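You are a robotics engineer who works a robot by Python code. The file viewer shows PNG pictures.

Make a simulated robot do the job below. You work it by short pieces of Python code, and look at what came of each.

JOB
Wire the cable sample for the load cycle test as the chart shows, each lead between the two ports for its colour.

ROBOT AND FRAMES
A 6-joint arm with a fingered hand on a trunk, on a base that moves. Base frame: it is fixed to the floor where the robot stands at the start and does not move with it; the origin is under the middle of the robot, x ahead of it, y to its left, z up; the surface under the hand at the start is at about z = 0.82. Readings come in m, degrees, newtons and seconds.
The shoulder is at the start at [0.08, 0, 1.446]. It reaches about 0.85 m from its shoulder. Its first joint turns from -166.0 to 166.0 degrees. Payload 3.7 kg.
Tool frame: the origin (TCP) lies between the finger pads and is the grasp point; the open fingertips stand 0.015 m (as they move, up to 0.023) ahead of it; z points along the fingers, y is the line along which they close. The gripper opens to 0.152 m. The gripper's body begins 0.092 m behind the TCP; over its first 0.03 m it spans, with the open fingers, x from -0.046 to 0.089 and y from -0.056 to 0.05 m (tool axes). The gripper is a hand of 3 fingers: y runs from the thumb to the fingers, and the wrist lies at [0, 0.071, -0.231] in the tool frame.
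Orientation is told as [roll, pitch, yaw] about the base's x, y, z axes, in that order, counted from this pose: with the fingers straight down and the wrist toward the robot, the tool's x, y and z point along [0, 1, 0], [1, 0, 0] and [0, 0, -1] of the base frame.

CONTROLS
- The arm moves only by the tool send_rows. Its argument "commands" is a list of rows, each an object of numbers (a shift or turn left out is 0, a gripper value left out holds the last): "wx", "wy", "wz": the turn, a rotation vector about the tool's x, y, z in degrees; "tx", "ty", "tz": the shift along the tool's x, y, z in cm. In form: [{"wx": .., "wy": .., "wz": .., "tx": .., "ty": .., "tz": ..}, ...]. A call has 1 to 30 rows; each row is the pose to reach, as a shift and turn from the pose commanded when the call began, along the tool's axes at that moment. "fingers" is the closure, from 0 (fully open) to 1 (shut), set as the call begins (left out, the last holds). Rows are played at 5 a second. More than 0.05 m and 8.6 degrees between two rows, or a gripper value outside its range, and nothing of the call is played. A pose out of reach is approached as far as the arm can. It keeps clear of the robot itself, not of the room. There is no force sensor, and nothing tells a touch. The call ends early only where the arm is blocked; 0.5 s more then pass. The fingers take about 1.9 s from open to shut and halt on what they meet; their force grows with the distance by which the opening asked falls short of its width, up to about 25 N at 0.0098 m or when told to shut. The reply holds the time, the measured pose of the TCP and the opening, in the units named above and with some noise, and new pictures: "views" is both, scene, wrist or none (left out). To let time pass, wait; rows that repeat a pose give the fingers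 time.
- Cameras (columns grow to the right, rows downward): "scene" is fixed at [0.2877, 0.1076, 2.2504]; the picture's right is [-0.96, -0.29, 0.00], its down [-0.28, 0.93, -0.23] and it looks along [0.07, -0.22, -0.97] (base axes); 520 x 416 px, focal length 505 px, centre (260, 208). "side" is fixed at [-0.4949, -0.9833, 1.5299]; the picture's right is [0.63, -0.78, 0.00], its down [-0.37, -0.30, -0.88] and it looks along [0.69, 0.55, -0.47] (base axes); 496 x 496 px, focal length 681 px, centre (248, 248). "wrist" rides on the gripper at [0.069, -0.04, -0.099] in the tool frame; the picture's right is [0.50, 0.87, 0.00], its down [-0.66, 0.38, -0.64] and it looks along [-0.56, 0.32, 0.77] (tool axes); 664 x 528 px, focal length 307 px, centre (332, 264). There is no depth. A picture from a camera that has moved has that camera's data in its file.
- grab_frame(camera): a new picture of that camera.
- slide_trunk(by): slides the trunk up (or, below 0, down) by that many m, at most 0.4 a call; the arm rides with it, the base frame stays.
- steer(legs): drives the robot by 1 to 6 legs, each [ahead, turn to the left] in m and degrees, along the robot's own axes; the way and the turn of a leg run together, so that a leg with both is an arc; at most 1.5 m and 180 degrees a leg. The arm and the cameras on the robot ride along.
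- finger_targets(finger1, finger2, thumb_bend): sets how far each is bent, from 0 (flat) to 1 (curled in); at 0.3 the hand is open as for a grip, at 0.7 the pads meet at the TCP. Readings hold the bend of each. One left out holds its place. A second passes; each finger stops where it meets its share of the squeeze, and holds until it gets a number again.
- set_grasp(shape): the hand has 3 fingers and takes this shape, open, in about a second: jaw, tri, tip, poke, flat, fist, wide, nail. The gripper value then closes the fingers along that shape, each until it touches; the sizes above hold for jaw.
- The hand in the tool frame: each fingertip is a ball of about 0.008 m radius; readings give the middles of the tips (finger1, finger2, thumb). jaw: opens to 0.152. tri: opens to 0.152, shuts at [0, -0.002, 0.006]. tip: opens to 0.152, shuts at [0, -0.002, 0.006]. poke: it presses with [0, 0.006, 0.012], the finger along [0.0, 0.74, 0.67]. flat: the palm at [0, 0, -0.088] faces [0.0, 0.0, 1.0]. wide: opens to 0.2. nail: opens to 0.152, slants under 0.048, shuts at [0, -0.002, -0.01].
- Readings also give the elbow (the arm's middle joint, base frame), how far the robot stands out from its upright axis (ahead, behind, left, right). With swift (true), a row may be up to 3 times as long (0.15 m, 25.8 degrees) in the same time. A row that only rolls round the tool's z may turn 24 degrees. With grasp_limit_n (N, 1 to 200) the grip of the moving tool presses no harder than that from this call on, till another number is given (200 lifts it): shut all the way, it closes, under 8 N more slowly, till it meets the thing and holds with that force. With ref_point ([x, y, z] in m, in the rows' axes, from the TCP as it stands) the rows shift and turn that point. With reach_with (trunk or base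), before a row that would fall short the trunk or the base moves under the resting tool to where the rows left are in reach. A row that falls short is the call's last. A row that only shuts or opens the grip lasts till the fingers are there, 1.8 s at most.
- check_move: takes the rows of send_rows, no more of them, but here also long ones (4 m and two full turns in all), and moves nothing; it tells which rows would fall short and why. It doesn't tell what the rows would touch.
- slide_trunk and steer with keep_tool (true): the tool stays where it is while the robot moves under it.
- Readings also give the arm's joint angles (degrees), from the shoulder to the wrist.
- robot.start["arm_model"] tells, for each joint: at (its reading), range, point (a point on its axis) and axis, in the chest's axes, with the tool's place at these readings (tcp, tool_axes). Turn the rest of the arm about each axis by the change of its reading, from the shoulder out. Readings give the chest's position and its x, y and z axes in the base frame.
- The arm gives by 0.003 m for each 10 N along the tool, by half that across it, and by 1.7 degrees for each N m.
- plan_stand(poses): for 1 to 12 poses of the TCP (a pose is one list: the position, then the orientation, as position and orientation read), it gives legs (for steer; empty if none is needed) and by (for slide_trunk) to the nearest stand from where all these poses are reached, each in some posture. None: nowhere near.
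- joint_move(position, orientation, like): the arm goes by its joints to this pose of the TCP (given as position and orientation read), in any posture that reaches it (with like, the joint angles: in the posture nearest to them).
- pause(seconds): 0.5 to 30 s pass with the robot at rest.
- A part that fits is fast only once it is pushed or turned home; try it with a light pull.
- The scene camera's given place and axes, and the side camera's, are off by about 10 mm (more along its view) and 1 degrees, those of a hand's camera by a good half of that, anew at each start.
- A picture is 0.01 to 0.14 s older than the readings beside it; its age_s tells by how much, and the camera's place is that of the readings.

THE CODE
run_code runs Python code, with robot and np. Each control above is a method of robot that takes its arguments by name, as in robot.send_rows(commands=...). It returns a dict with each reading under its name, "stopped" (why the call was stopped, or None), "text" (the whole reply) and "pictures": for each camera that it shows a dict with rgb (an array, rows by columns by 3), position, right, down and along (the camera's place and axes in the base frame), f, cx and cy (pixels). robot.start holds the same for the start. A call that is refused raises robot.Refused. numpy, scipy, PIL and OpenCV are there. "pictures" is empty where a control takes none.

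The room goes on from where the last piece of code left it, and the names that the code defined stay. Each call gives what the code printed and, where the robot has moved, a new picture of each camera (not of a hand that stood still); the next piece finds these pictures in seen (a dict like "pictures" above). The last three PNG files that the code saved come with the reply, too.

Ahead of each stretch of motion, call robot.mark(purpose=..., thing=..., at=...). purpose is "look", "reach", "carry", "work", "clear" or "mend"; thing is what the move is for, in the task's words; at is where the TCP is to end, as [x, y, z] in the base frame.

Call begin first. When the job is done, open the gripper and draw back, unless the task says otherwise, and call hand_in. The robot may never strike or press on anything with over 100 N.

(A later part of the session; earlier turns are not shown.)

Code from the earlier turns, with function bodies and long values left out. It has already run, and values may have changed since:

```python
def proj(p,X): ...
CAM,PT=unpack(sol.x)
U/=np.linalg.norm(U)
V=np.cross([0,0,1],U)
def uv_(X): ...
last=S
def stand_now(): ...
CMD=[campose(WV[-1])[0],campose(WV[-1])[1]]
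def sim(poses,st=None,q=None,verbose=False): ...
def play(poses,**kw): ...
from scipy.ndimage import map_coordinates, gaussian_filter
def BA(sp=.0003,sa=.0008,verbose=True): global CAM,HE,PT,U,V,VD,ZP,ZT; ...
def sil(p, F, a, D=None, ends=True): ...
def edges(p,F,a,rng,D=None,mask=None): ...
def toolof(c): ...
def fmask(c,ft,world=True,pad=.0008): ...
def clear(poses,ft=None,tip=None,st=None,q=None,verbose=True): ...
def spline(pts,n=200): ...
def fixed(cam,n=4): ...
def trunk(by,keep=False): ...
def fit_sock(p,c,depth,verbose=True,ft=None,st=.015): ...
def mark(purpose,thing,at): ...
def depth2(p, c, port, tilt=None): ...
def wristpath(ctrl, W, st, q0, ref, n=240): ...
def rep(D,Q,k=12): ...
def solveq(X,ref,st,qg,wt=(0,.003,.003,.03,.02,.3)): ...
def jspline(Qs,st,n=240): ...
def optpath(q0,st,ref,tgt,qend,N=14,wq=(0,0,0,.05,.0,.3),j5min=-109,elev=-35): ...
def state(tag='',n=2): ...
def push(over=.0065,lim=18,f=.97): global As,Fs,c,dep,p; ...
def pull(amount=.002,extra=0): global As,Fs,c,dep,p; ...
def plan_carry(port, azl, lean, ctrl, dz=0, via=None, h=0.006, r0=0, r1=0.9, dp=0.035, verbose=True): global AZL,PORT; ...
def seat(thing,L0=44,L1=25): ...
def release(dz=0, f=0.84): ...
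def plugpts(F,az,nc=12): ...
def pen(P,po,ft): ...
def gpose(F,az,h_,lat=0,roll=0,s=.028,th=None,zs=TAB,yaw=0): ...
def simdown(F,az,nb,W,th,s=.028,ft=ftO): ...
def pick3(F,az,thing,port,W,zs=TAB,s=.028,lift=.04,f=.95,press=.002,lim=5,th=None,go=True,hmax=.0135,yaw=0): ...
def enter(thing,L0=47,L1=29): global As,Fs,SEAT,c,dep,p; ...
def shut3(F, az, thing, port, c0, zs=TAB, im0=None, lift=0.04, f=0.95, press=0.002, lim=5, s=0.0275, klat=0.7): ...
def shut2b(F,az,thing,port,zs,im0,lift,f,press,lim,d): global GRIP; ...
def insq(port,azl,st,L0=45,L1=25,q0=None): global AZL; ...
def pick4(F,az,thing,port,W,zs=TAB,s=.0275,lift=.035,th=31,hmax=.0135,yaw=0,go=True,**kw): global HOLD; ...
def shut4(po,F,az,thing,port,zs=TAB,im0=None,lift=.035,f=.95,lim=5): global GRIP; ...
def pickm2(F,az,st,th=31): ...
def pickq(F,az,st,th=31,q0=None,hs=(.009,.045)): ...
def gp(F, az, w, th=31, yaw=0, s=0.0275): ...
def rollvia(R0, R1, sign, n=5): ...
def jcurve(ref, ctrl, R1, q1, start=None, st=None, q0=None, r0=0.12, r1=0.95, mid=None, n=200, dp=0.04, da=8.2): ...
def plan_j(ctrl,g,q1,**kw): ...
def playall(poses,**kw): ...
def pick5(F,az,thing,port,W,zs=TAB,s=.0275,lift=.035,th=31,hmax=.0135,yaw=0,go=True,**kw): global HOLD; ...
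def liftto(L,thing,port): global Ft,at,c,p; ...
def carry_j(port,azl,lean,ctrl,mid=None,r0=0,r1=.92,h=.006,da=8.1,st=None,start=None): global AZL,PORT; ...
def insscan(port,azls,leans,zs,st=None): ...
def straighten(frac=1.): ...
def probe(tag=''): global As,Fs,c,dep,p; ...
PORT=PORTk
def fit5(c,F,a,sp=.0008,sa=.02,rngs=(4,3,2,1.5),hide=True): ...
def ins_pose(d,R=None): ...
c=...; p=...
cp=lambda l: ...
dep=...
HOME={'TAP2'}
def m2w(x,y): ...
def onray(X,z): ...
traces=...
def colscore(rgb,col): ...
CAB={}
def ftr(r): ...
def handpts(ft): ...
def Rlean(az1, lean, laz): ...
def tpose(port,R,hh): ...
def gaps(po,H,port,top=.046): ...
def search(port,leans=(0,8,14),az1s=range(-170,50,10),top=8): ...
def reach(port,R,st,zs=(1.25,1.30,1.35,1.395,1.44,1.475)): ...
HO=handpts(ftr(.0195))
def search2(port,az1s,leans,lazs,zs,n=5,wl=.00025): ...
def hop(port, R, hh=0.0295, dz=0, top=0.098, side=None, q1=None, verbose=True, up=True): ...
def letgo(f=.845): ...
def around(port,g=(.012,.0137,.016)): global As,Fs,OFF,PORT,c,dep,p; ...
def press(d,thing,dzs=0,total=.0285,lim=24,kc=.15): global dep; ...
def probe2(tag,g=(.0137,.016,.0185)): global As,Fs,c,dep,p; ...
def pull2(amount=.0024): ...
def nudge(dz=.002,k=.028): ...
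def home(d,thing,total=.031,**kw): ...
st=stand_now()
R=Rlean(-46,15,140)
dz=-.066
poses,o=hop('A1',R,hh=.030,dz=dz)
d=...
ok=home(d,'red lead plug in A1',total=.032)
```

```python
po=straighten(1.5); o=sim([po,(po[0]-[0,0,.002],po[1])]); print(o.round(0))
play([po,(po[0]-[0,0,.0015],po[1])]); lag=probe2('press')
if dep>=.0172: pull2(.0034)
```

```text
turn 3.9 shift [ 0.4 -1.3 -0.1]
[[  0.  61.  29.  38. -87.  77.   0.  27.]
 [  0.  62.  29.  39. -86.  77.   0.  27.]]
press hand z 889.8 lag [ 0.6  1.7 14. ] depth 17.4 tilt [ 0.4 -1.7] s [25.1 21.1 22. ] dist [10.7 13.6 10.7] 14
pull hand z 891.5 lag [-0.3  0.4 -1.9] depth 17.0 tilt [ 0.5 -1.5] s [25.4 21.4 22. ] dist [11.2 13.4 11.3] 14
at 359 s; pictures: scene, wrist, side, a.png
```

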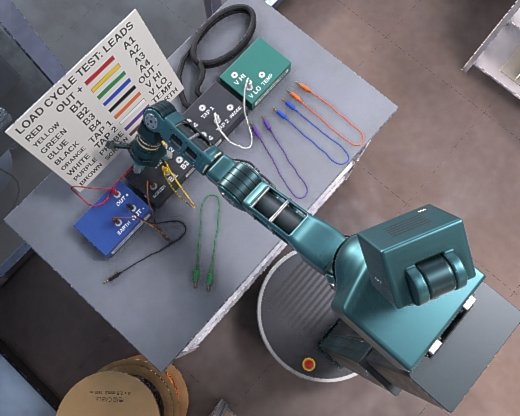

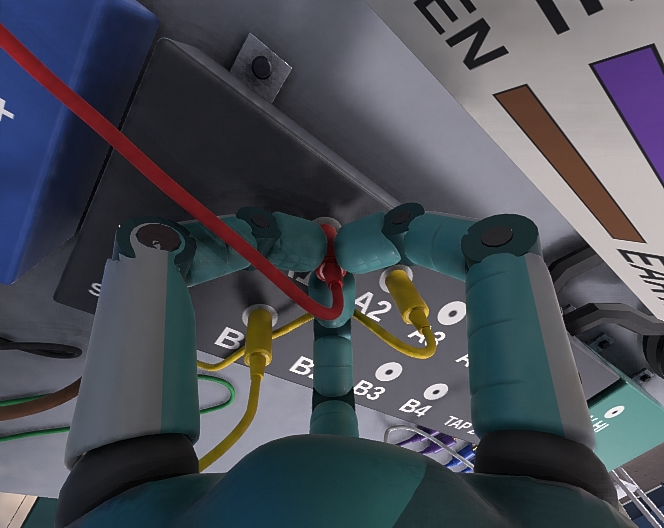

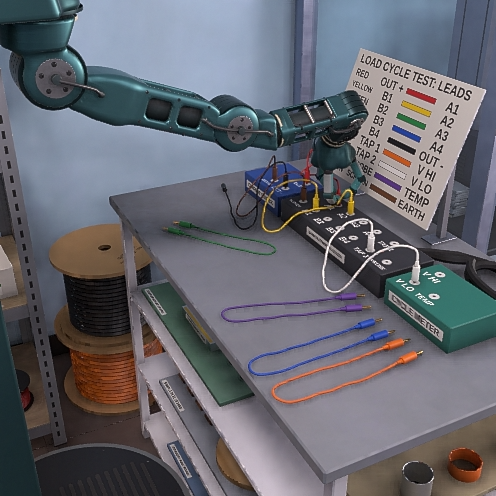

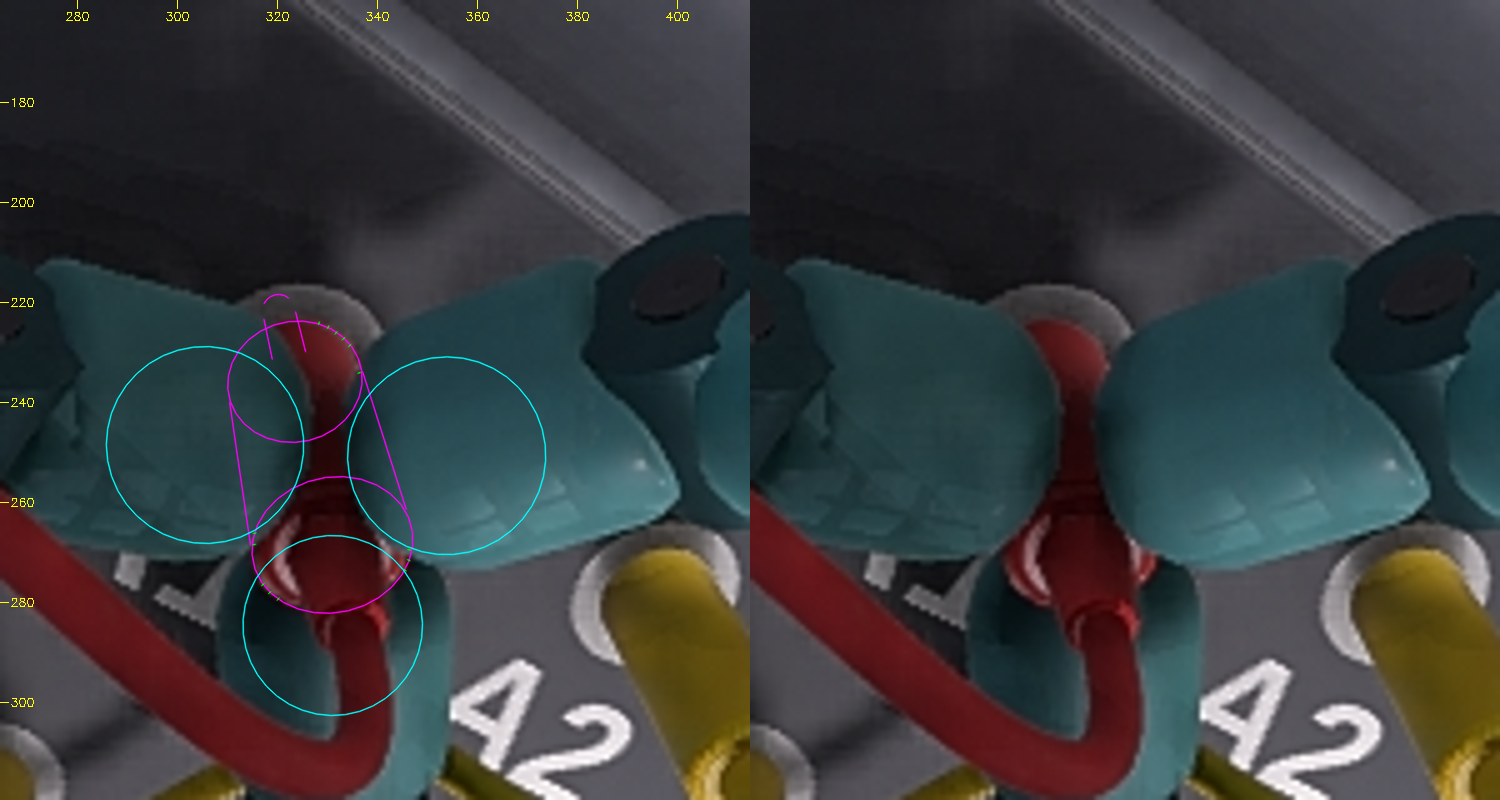

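```python
mark('clear','red lead plug in A1',CMD[0]+[0,0,.075]); letgo(); lag=probe2('free')
def depth3(port,g=(.0137,.016,.018)):
    global PORT
    k=PORT; PORT=port; d_,F_,a_,E=fit_sock(p,c,g,verbose=False); PORT=k
    P=sil(c,F_,a_)[0]; fm=fmask(c,p['r']['fingertips'],pad=.0003); E=edges(c,F_,a_,3,None,lambda P,uv: P[2]<ZP+.0002 or fm(P,uv)); uv=proj(c,P); uv2=proj(c,P+a_*.001); out=[]
    for kk in (3,4):
        v=[((q-uv[i])@n)/((uv2[i]-uv[i])@n) for i,q,n,k3 in E if k3==kk and abs((uv2[i]-uv[i])@n)>.5]; out.append((round(float(d_*1000+np.median(v)),1),len(v)) if v else None)
    return port,round(float(d_*1000),1),out
print([depth3(n) for n in('A1','A2','B1')])
```

```text
free hand z 891.4 lag [-0.2  0.3 -0.1] depth 18.1 tilt [-0.1 -1.1] s [28.6 21.4 23.5] dist [19.8 20.3 18.9] 48
[('A1', 18.1, [(17.8, 6), (18.2, 6)]), ('A2', 18.2, [(17.8, 10), (18.4, 6)]), ('B1', 18.0, [(17.6, 10), (18.3, 6)])]
at 360 s; pictures: scene, wrist, side, a.png
```

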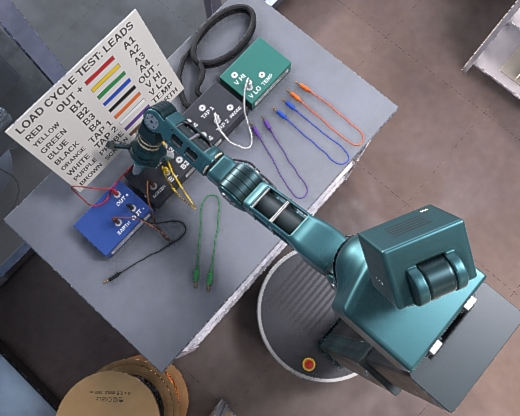

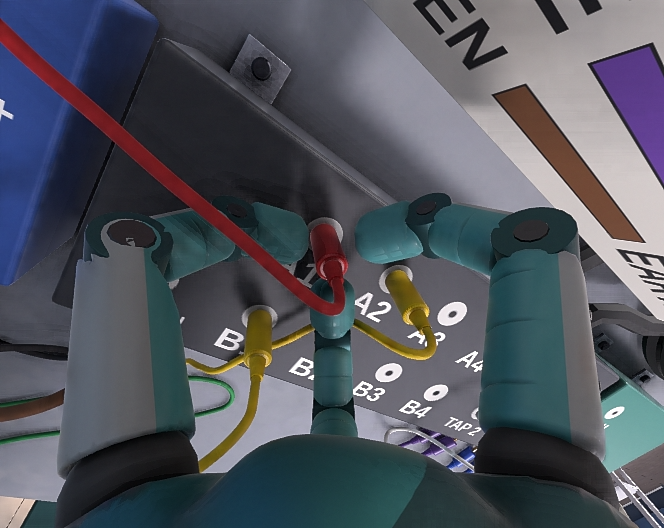

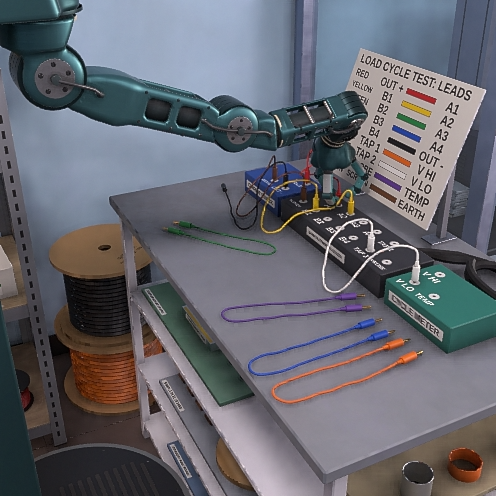

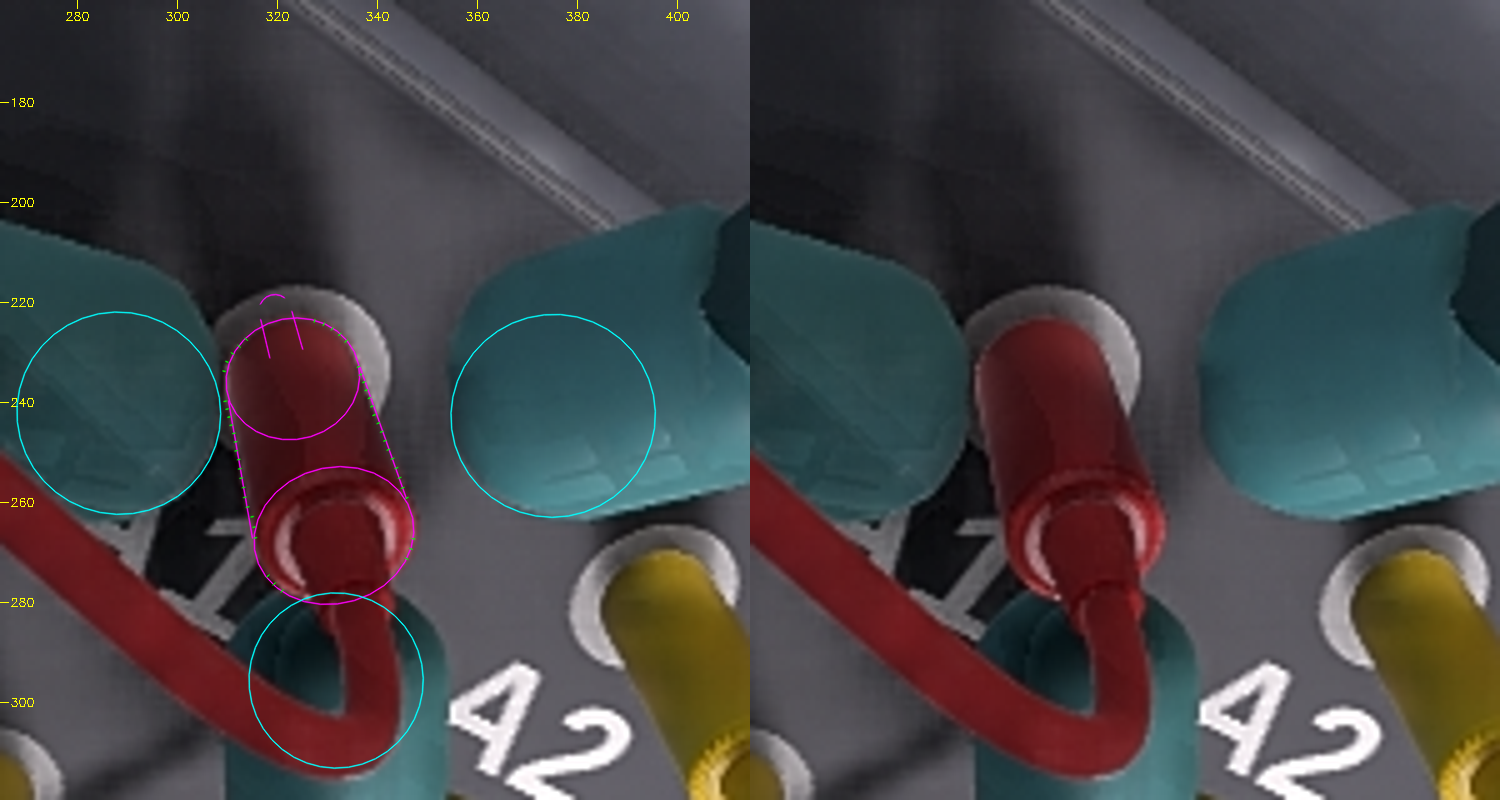

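```python
HOME.add('A1'); OFF=np.array([.0005,.0002,.0022])
R=Rlean(-79,2,150); dz=0
poses,o=hop('SCREEN',R,hh=.029,dz=dz); print(o[::2].round(0))
if o[:,6].max()<.1 and o[:,7].min()>2:
    mark('reach','brown lead plug in SCREEN, to press it home',poses[-1][0]+[0,0,dz]); r=play(poses); d=around('SCREEN')
```

```text
rows 10 ik 0.0 margin 14.2 end [ -6.  45.  68.  33. -89. 127.] 
 plugs [21, 27, 39, 41, 42, 43, 46, 28, 18, 16] 
 cords [7, -9, 2, 18, 19, 19, 21, 7, 13, 11] chart 37
[[   0.   61.   38.   38.  -93.   82.    0.   22.]
 [  -0.   61.   48.   39. -100.   90.    0.   15.]
 [  -3.   56.   62.   38. -100.  111.    0.   15.]
 [  -5.   50.   72.   34.  -97.  129.    0.   18.]
 [  -6.   46.   70.   33.  -90.  128.    0.   25.]]
around err [0.9 1.7 1.1] [-0.17  0.06  0.18] h [83.9 82.2 82.7] r [20.  20.2 19.7] z [-10.3  -9.8  -9.4] 7
depth 13.6 tilt [-0.3 -0.2] n 48 shift [-0.3 -1.4] s 22.2 [('OUT+', 25), ('OUT-', 27), ('EARTH', 39), ('SCREEN', 19), ('B3', 60), ('A1', 29), ('A2', 43)]
at 363 s; pictures: scene, wrist, side, a.png
```

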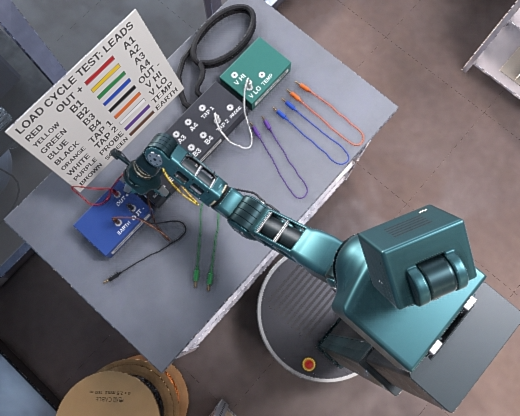

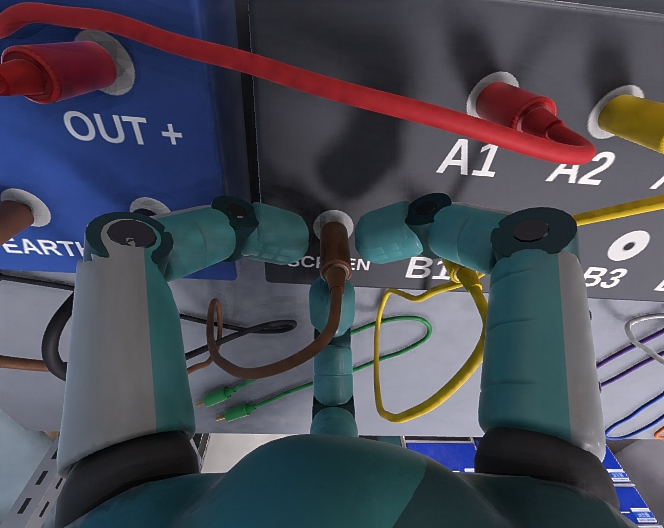

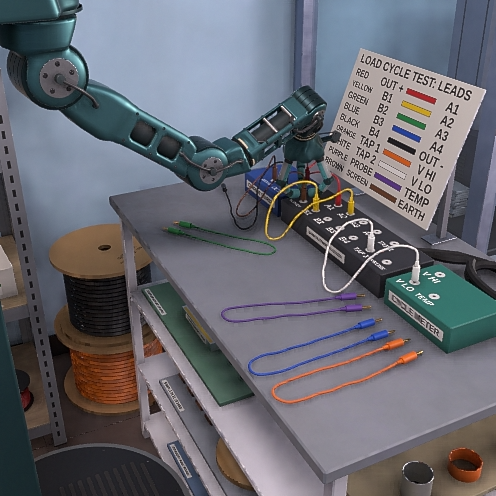

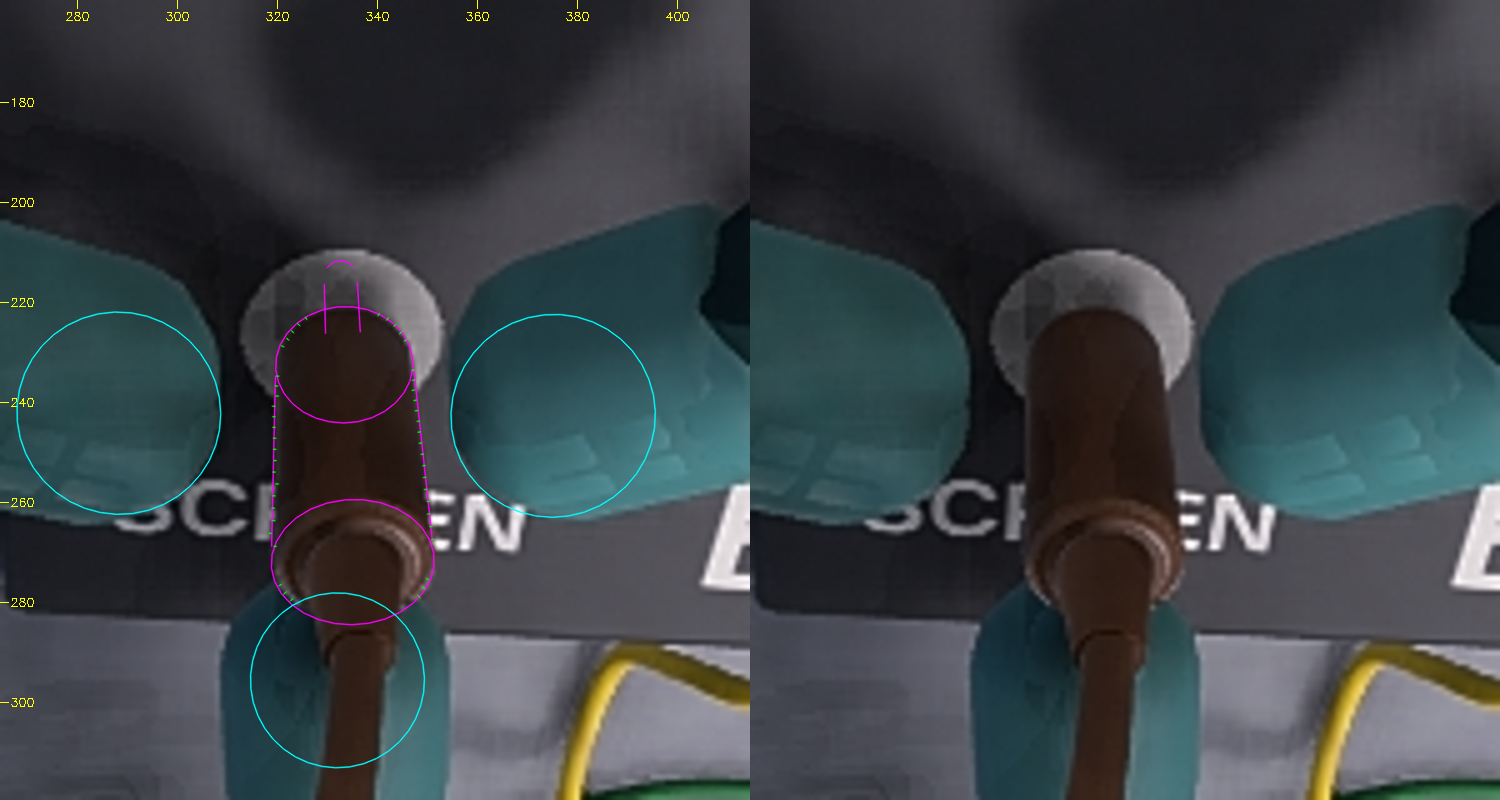

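```python
def home(d,thing,total=.031,**kw):
    z0=toolof(c)[0][2]; lag=press(d,thing,total=total,**kw); print('hand sank %.1f'%((z0-toolof(c)[0][2])*1000))
    if dep<.016 and lag[2]<13.5: lag=nudge(.003)
    if dep>=.016:
        pull2(.0034)
        if dep>.016:
            mark('clear',thing,CMD[0]+[0,0,.075]); letgo(); probe2('free'); r_=depth3(PORT); print(r_)
            if dep>.0172: HOME.add(PORT); return True
    return False
ok=home(d,'brown lead plug in SCREEN',dzs=.0015); print(ok,last['elbow'])
```

```text
press hand z 889.6 lag [ 1.5 -1.1 12.1] depth 17.5 tilt [-0.2  1.1] s [23.8 22.3 23.9] dist [11.  13.5 11.6] 15
hand sank 3.8
pull hand z 890.5 lag [ 0.3 -0.2 -2.9] depth 17.6 tilt [-0.4  0.9] s [23.8 22.5 24.7] dist [12.2 13.2 11.6] 15
free hand z 891.9 lag [ 0.2 -1.1  1.4] depth 18.0 tilt [-0.4  0.4] s [26.4 24.  24.6] dist [21.5 20.1 19.2] 48
('SCREEN', 18.0, [(17.7, 8), (18.3, 6)])
True [0.3896, -0.1281, 1.0488]
at 368 s; pictures: scene, wrist, side, a.png
```

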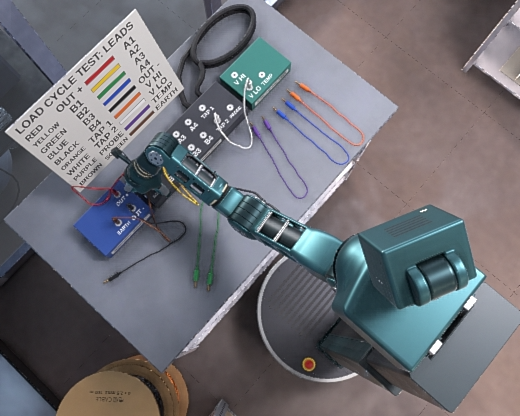

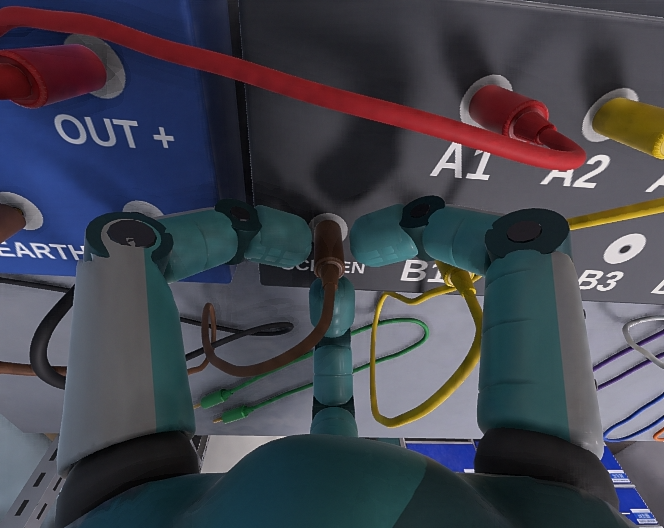

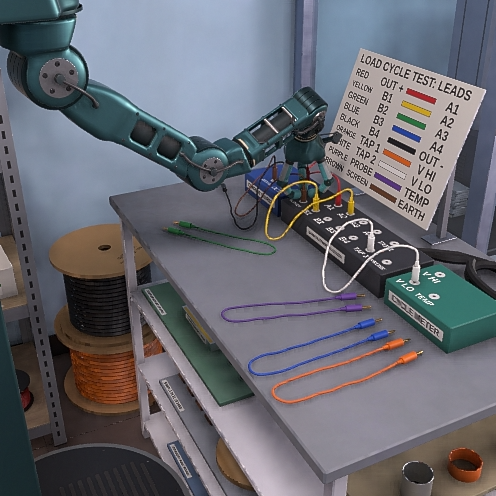

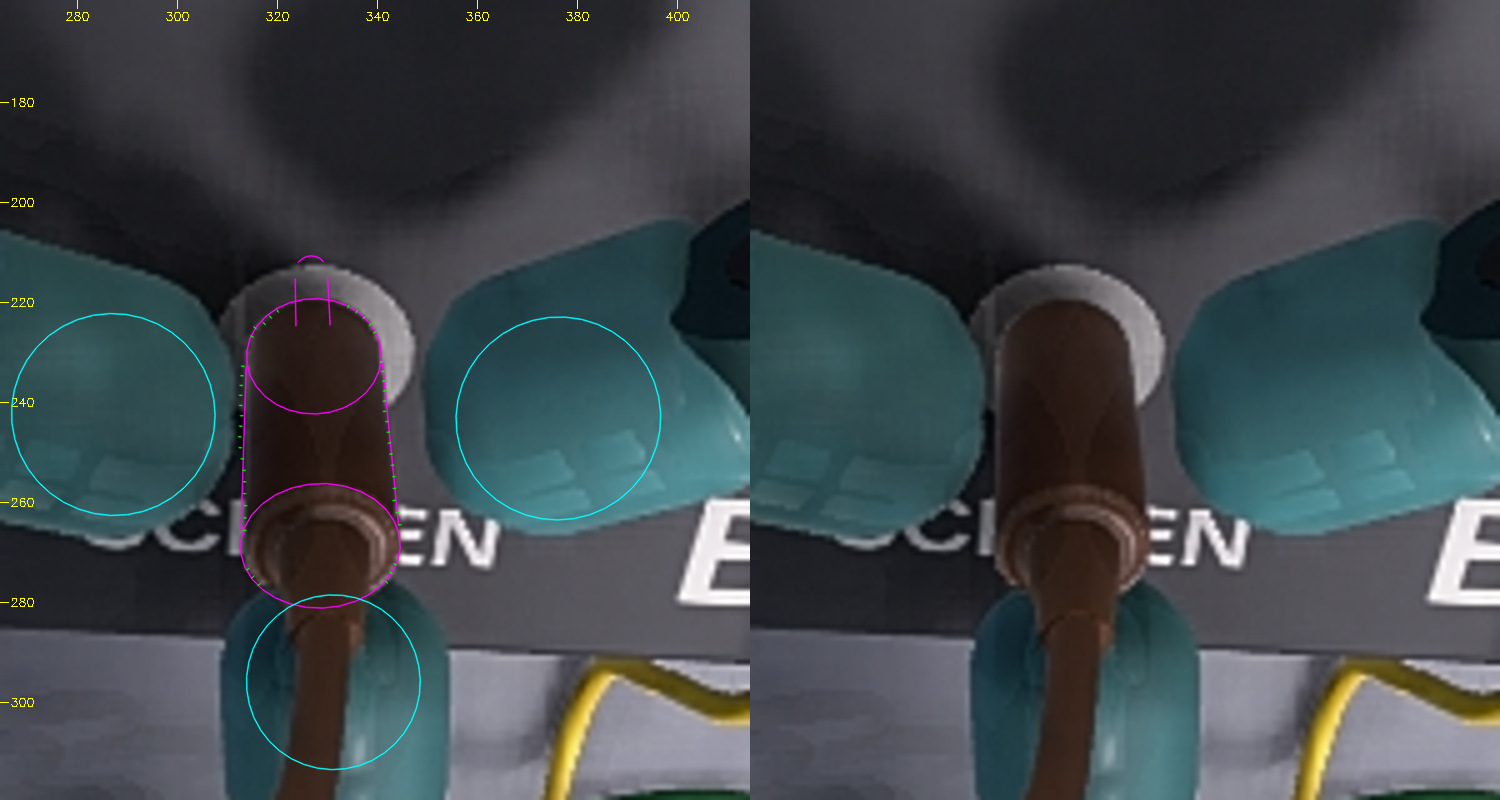

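```python
sc=fixed('scene',8); sd=fixed('side',8)
# wrist rays through the red cord against earlier scene-camera trace
tr=[m2w(*xy) for xy in traces['A1']]; C=sc['position']
Sx=spline(tr,120); m=gaussian_filter(colscore(c['rgb'],'red'),1.)
for X in Sx[30:85:4]:
    zs=np.arange(.875,.97,.001); P=np.array([onray(X,z) for z in zs]); q=proj(c,P)-.5; s=map_coordinates(m,[q[:,1],q[:,0]],order=1); on=s>.6
    segs=[(round(zs[a],3),round(zs[b-1],3)) for a,b in zip(np.where(np.diff(np.r_[0,on,0])==1)[0],np.where(np.diff(np.r_[0,on,0])==-1)[0])]
    print([(a,b,((uv_(onray(X,(a+b)/2))-uv_(PT['OUT+']))*1000).round()) for a,b in segs])
print(stand_now())
for cand in [(-50,17,180),(-55,13,180),(-55,15,175),(-60,13,180),(-115,7,180),(-120,5,180),(-125,0,0),(-125,6,180)]:
    R=Rlean(*cand); G=[gaps(tpose('OUT+',R,h_),HO,'OUT+') for h_ in (.029,.04,.05,.06,.075)]; print(cand,[(round(x[0]*1000),x[1],round(x[2]*1000),x[3]) for x in G],round(min(x[4] for x in G)*1000),reach('OUT+',R,stand_now(),(1.18,1.20,1.22,1.24,1.266)))
```

```text
[(np.float64(0.941), np.float64(0.944), array([53., 14.]))]
[(np.float64(0.936), np.float64(0.939), array([43., 15.])), (np.float64(0.945), np.float64(0.95), array([43., 10.]))]
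[(np.float64(0.93), np.float64(0.935), array([34., 15.])), (np.float64(0.943), np.float64(0.952), array([34.,  9.]))]
[(np.float64(0.926), np.float64(0.93), array([26., 15.])), (np.float64(0.939), np.float64(0.94), array([26., 10.])), (np.float64(0.942), np.float64(0.942), array([26.,  9.]))]
[(np.float64(0.92), np.float64(0.924), array([19., 15.]))]
[(np.float64(0.913), np.float64(0.918), array([13., 14.]))]
[(np.float64(0.905), np.float64(0.911), array([ 7., 14.]))]
[(np.float64(0.898), np.float64(0.905), array([ 1., 13.]))]
[(np.float64(0.891), np.float64(0.902), array([-4., 12.]))]
[(np.float64(0.887), np.float64(0.893), array([-10.,  13.]))]
[]
[]
[]
[]
(0.0618, -0.0156, -24.0, 1.2665)
(-50, 17, 180) [(18, 'OUT-', -2, 'A1'), (18, 'OUT-', -5, 'A1'), (19, 'OUT-', 0, 'A1'), (22, 'OUT-', 5, 'OUT+'), (26, 'OUT-', 3, 'OUT+')] 35 [21, 23, 24, 20, 13]
(-55, 13, 180) [(14, 'OUT-', -2, 'A1'), (15, 'OUT-', -6, 'A1'), (17, 'OUT-', -2, 'A1'), (18, 'OUT-', 4, 'A1'), (25, 'OUT-', 1, 'OUT+')] 35 [23, 22, 18, 14, 1]
(-55, 15, 175) [(13, 'OUT-', -2, 'A1'), (14, 'OUT-', -6, 'A1'), (16, 'OUT-', -2, 'A1'), (18, 'OUT-', 5, 'OUT+'), (24, 'OUT-', 1, 'OUT+')] 36 [22, 24, 25, 21, 14]
(-60, 13, 180) [(9, 'OUT-', -1, 'A1'), (11, 'OUT-', -7, 'A1'), (13, 'OUT-', -4, 'A1'), (15, 'OUT-', 3, 'A1'), (22, 'OUT-', 0, 'OUT+')] 37 [24, 26, 23, 19, 11]
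(-115, 7, 180) [(13, 'EARTH', 0, 'A1'), (16, 'OUT-', 2, 'A1'), (19, 'OUT-', 3, 'A1'), (21, 'OUT-', 2, 'OUT+'), (30, 'OUT-', -2, 'OUT+')] 27 [2, 2, 3, 3, 4]
(-120, 5, 180) [(11, 'EARTH', 0, 'A1'), (18, 'EARTH', 5, 'A1'), (22, 'OUT-', 5, 'A1'), (25, 'OUT-', 4, 'OUT+'), (34, 'OUT-', -1, 'OUT+')] 27 [-2, -2, -1, -1, -1]
(-125, 0, 0) [(11, 'EARTH', -1, 'A1'), (19, 'EARTH', 3, 'A1'), (25, 'EARTH', 7, 'A1'), (29, 'EARTH', 5, 'OUT+'), (37, 'EARTH', 1, 'OUT+')] 20 [-7, -7, -7, -7, -7]
(-125, 6, 180) [(9, 'EARTH', 0, 'A1'), (17, 'EARTH', 5, 'A1'), (23, 'EARTH', 6, 'A1'), (28, 'EARTH', 4, 'OUT+'), (36, 'EARTH', 1, 'OUT+')] 26 [-7, -7, -7, -7, -7]
at 368 s; pictures: none, as the robot has not moved
```

```python
b0=PT['OUT+']*[1,1,0]; 
k_=np.argmin(np.abs((CAB['A1']-b0)@U-.06)); k2=np.argmin(np.abs((CAB['A1']-b0)@U+.03))
mid=[b0+U*a/1000+V*b/1000+[0,0,z] for a,b,z in [(53,14,.9425),(34,15,.9325),(19,15,.922),(7,14,.908),(-4,12,.896),(-12,13,.889)]]
CAB['A1']=spline(list(CAB['A1'][:k_-2:3])+mid+list(CAB['A1'][k2::4]),90)
st0=stand_now(); out=[]
for az1 in range(-135,-105,3):
    for lean in (0,4,7,10):
        for laz in ([0] if lean==0 else range(170,290,20)):
            R=Rlean(az1,lean,laz); m=reach('OUT+',R,st0,(1.22,1.24,1.266))
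            if max(m)<3: continue
            G=[gaps(tpose('OUT+',R,h_),HO,'OUT+') for h_ in (.029,.04,.05,.06,.075,.09)]
            out.append((min(min(x[2] for x in G[1:]),.004)+min(min(x[0] for x in G),.007)-lean*.0003+min(min(x[4] for x in G)-.014,0),(az1,lean,laz),[(round(x[0]*1000),round(x[2]*1000),x[3]) for x in G],round(min(x[4] for x in G)*1000),m))
for x in sorted(out,key=lambda x:-x[0])[:8]: print(round(x[0]*1000,1),*x[1:])
```

```text
2.8 (-114, 0, 0) [(15, -1, 'A1'), (17, -1, 'A1'), (19, 3, 'A1'), (22, 3, 'A1'), (32, -3, 'OUT+'), (44, 4, 'OUT+')] 13 [4, 4, 5]
2.8 (-114, 4, 170) [(14, 0, 'OUT+'), (16, 1, 'A1'), (18, 3, 'OUT+'), (21, 2, 'OUT+'), (30, -3, 'OUT+'), (42, 6, 'OUT+')] 21 [4, 4, 5]
2.8 (-114, 4, 190) [(15, 1, 'OUT+'), (16, 0, 'A1'), (18, 3, 'A1'), (21, 3, 'OUT+'), (31, -3, 'OUT+'), (43, 6, 'OUT+')] 20 [4, 4, 5]
2.8 (-114, 4, 210) [(15, 0, 'A1'), (17, -1, 'A1'), (18, 3, 'A1'), (22, 3, 'A1'), (32, -3, 'OUT+'), (43, 6, 'OUT+')] 17 [4, 4, 5]
2.7 (-114, 4, 230) [(15, -1, 'A1'), (17, -2, 'A1'), (19, 2, 'A1'), (22, 3, 'A1'), (32, -3, 'OUT+'), (44, 5, 'OUT+')] 14 [4, 4, 5]
2.0 (-114, 7, 190) [(14, 1, 'OUT+'), (16, 1, 'A1'), (18, 3, 'A1'), (21, 2, 'OUT+'), (30, -3, 'OUT+'), (42, 7, 'OUT+')] 24 [4, 4, 5]
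2.0 (-114, 7, 170) [(13, 0, 'OUT+'), (16, 2, 'OUT+'), (18, 2, 'OUT+'), (20, 2, 'OUT+'), (29, -3, 'OUT+'), (41, 7, 'OUT+')] 27 [4, 4, 5]
2.0 (-114, 7, 210) [(14, 1, 'A1'), (16, 0, 'A1'), (18, 2, 'A1'), (22, 2, 'OUT+'), (31, -3, 'OUT+'), (43, 6, 'OUT+')] 20 [4, 4, 5]
at 368 s; pictures: none, as the robot has not moved
```

```python
OFF=np.array([.0007,.001,.002])
R=Rlean(-114,4,180); dz=0
poses,o=hop('OUT+',R,hh=.030,dz=dz,side=U*.003-V*.001,top=.102); print(o[::2].round(0)); clear(poses)
if o[:,6].max()<.1 and o[:,7].min()>2:
    mark('reach','red lead plug in OUT+, to press it home',poses[-1][0]+[0,0,dz]); r=play(poses); d=around('OUT+')
```

```text
rows 11 ik 0.0 margin 6.3 end [-17.  55.  46.  10. -59. 165.] 
 plugs [17, 25, 45, 62, 55, 50, 49, 42, 24, 16, 15] 
 cords [11, 7, 16, 23, 28, 28, 28, 11, -1, 1, 1] chart 21
[[ -6.  46.  69.  33. -90. 128.   0.  25.]
 [ -6.  50.  73.  33. -96. 132.   0.  19.]
 [-10.  53.  69.  26. -88. 144.   0.  27.]
 [-14.  56.  62.  16. -77. 158.   0.  14.]
 [-16.  56.  53.  10. -66. 166.   0.   6.]
 [-17.  55.  46.  10. -59. 165.   0.   7.]]
rows 11 ik err 0.0 margin 6.3 at 8 maxdq 7.3 | [('f3', 'plug SCREEN', 4, 0), ('f3', 'plug OUT+', 5, 9), ('f2', 'plug OUT+', 6, 9), ('f2', 'plug SCREEN', 7, 0), ('f1', 'plug OUT+', 8, 10), ('f1', 'plug SCREEN', 8, 0), ('f2', 'plug OUT-', 13, 9)]
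around err [0.9 0.9 2.9] [0.06 0.04 0.07] h [85.9 85.  86.7] r [20.3 20.5 20. ] z [-10.5  -9.8  -9.3] 3
depth 14.9 tilt [ 0.1 -0.8] n 45 shift [-0.3  0.5] s 26.4 [('OUT+', 25), ('OUT-', 36), ('B1', 19)]
at 370 s; pictures: scene, wrist, side, a.png
```

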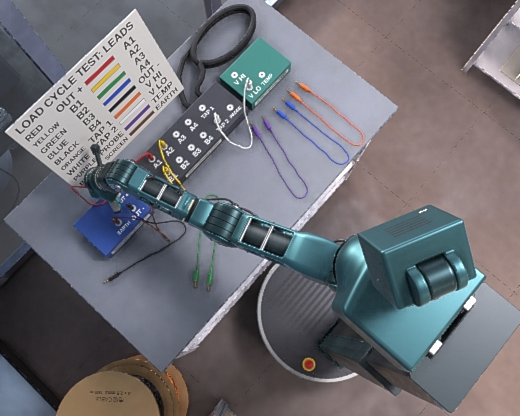

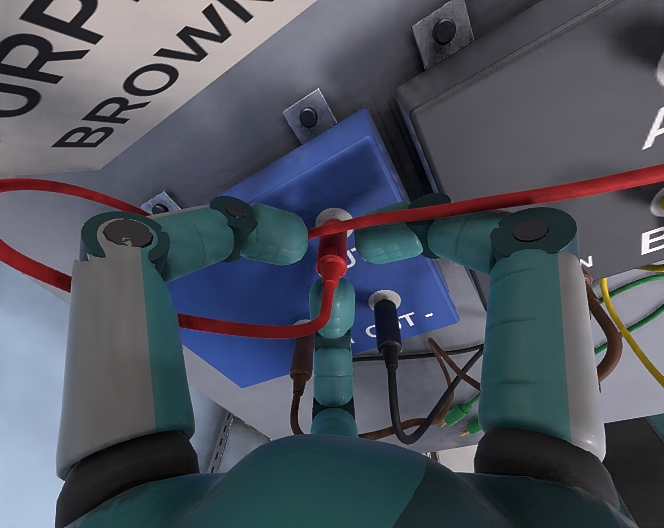

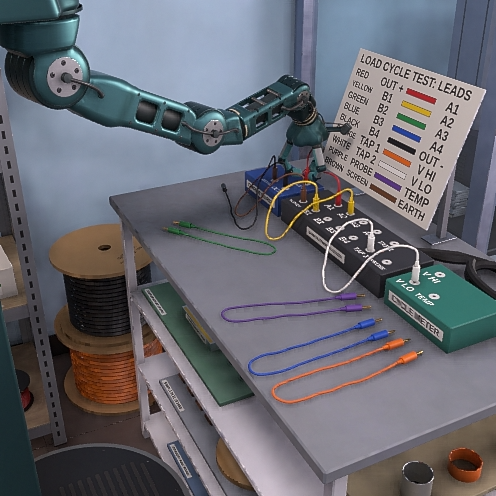

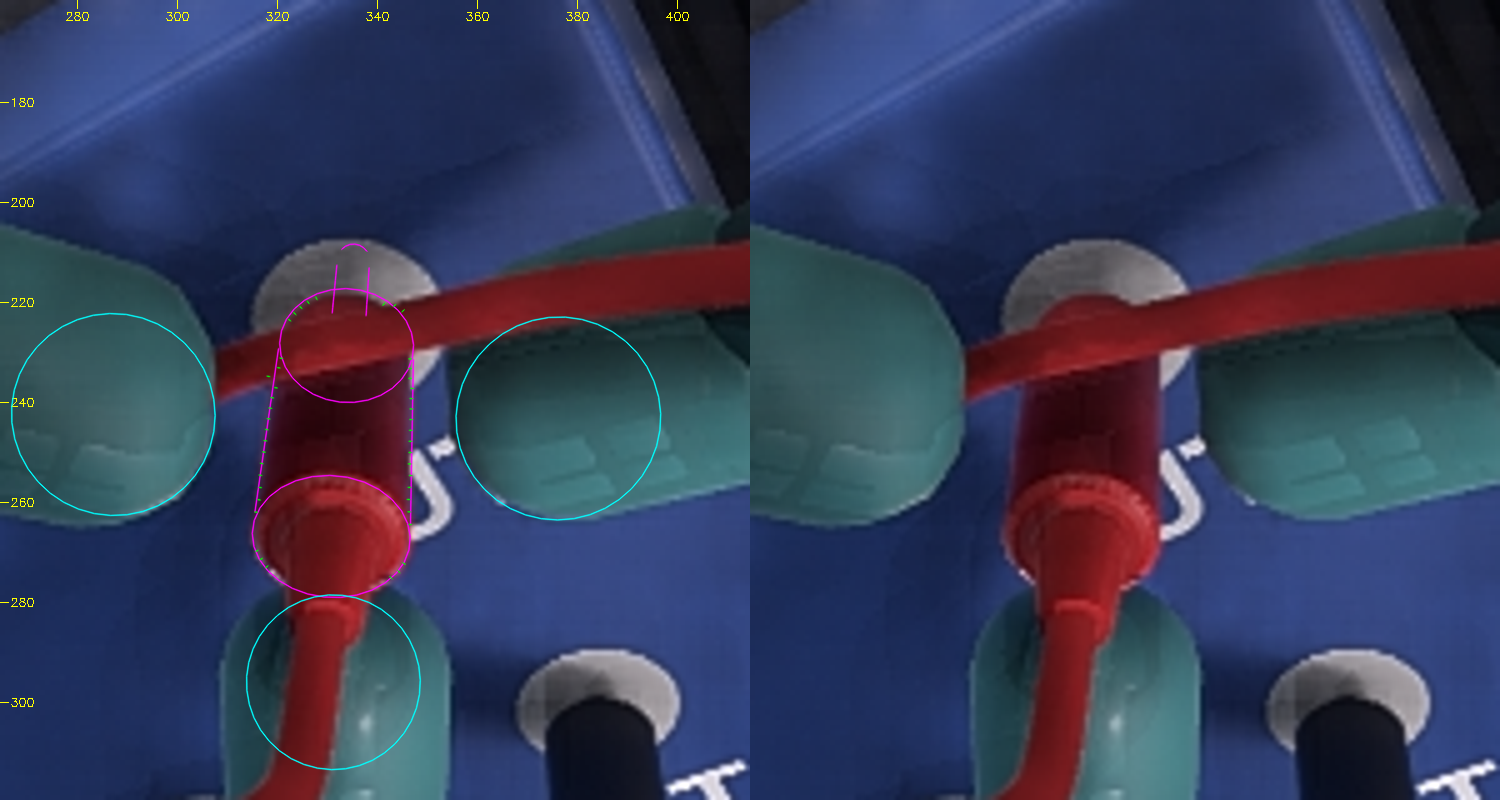

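```python
dep=.0135
ok=home(d,'red lead plug in OUT+',dzs=-.0005); print(ok)
```

```text
press hand z 890.4 lag [ 1.2 -0.8 12. ] depth 17.2 tilt [-0.4  0.5] s [22.4 21.4 25. ] dist [11.3 13.9 10.2] 17
hand sank 6.0
pull hand z 890.9 lag [ 0.2 -0.4 -3.2] depth 17.7 tilt [-0.2  0.7] s [23.4 23.5 25.8] dist [11.4 13.3 10.4] 16
free hand z 890.7 lag [ 0.3  1.1 -0.1] depth 18.0 tilt [-0.6 -0. ] s [23.5 23.2 25.4] dist [20.4 21.3 19.9] 45
('OUT+', 18.0, [(17.8, 8), (18.2, 6)])
True
at 374 s; pictures: scene, wrist, side, a.png
```

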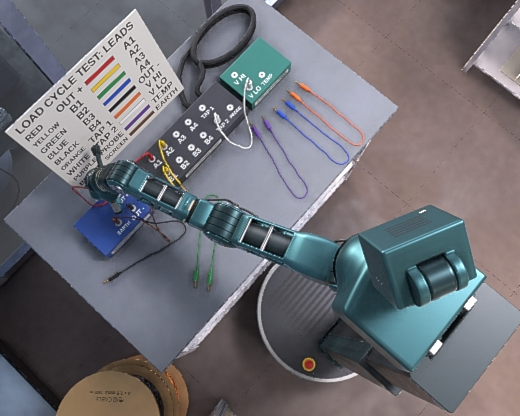

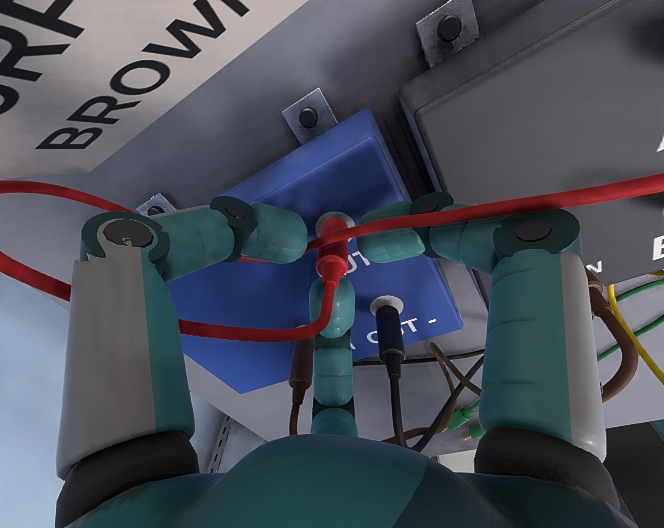

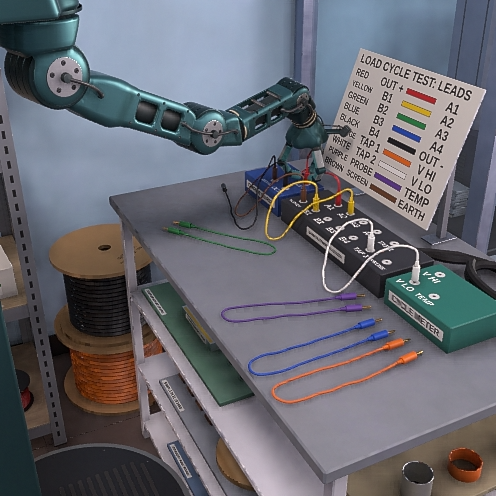

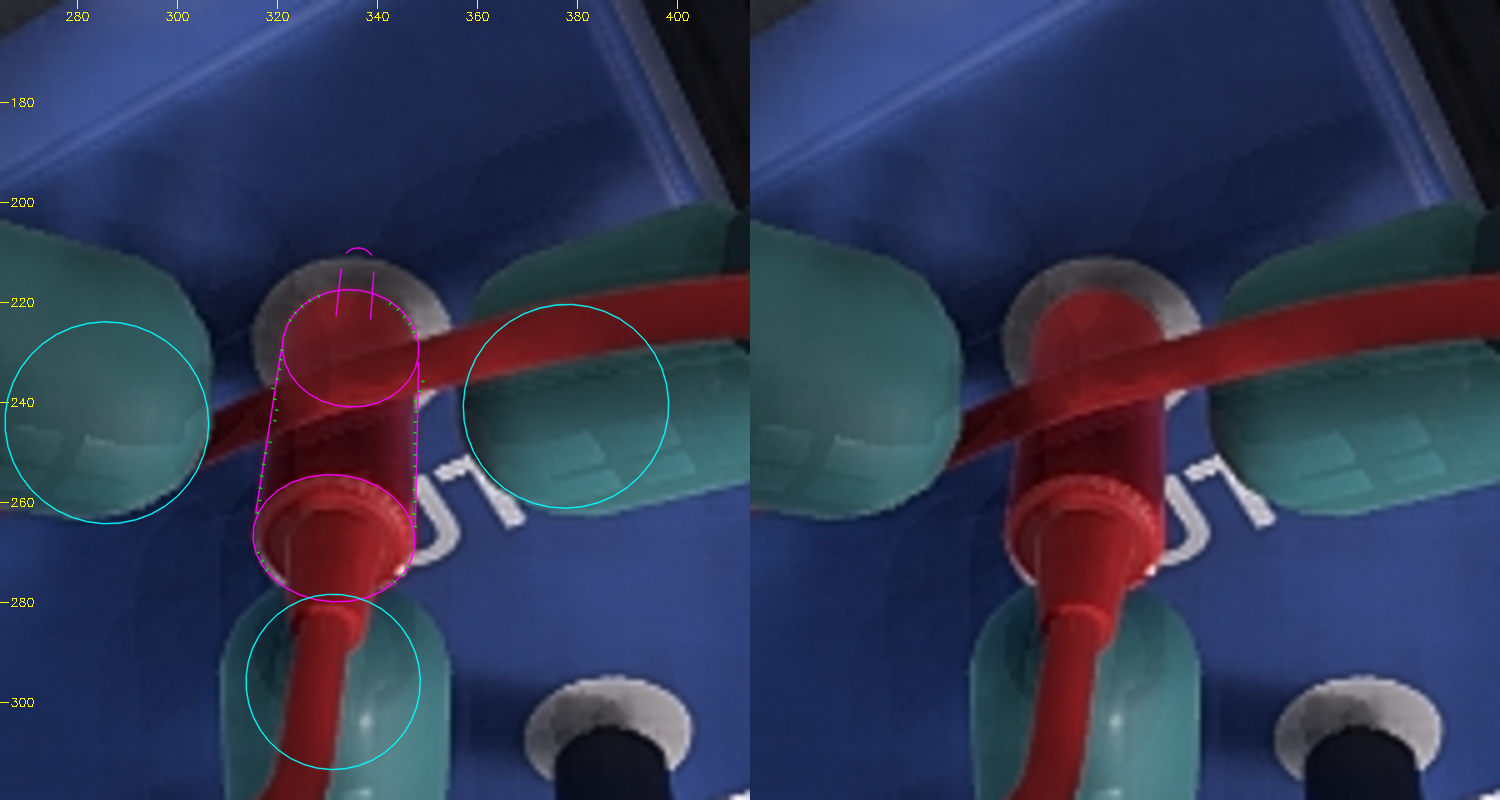

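```python
OFF=np.array([.0007,.001,.002])
R=Rlean(-77,3,290); dz=0
poses,o=hop('OUT-',R,hh=.030,dz=dz,side=U*.004,top=.10); print(o[::2].round(0))
if o[:,6].max()<.1 and o[:,7].min()>2:
    mark('reach','black lead plug in OUT-, to press it home',poses[-1][0]+[0,0,dz]); r=play(poses); d=around('OUT-')
```

```text
rows 10 ik 0.0 margin 6.2 end [-13.  52.  54.  34. -82. 130.] 
 plugs [16, 25, 41, 45, 43, 43, 46, 26, 11, 7] 
 cords [1, -1, 7, 20, 27, 25, 14, 1, 4, 2] chart 25
[[-17.  55.  48.  10. -61. 165.   0.   7.]
 [-16.  57.  56.  11. -70. 165.   0.   7.]
 [-15.  56.  61.  22. -81. 151.   0.  21.]
 [-13.  55.  62.  31. -88. 139.   0.  27.]
 [-13.  52.  56.  34. -84. 131.   0.  31.]]
around err [1.3 0.8 1.9] [-0.05  0.27 -0.01] h [84.2 85.9 85.2] r [21.2 20.1 20.2] z [-10.2 -10.1  -9.7] 4
depth 13.8 tilt [-0.8 -0.6] n 47 shift [-0.2  0.5] s 24.5 [('OUT+', 23), ('OUT-', 24), ('EARTH', 15), ('B1', 35)]
at 377 s; pictures: scene, wrist, side, a.png
```

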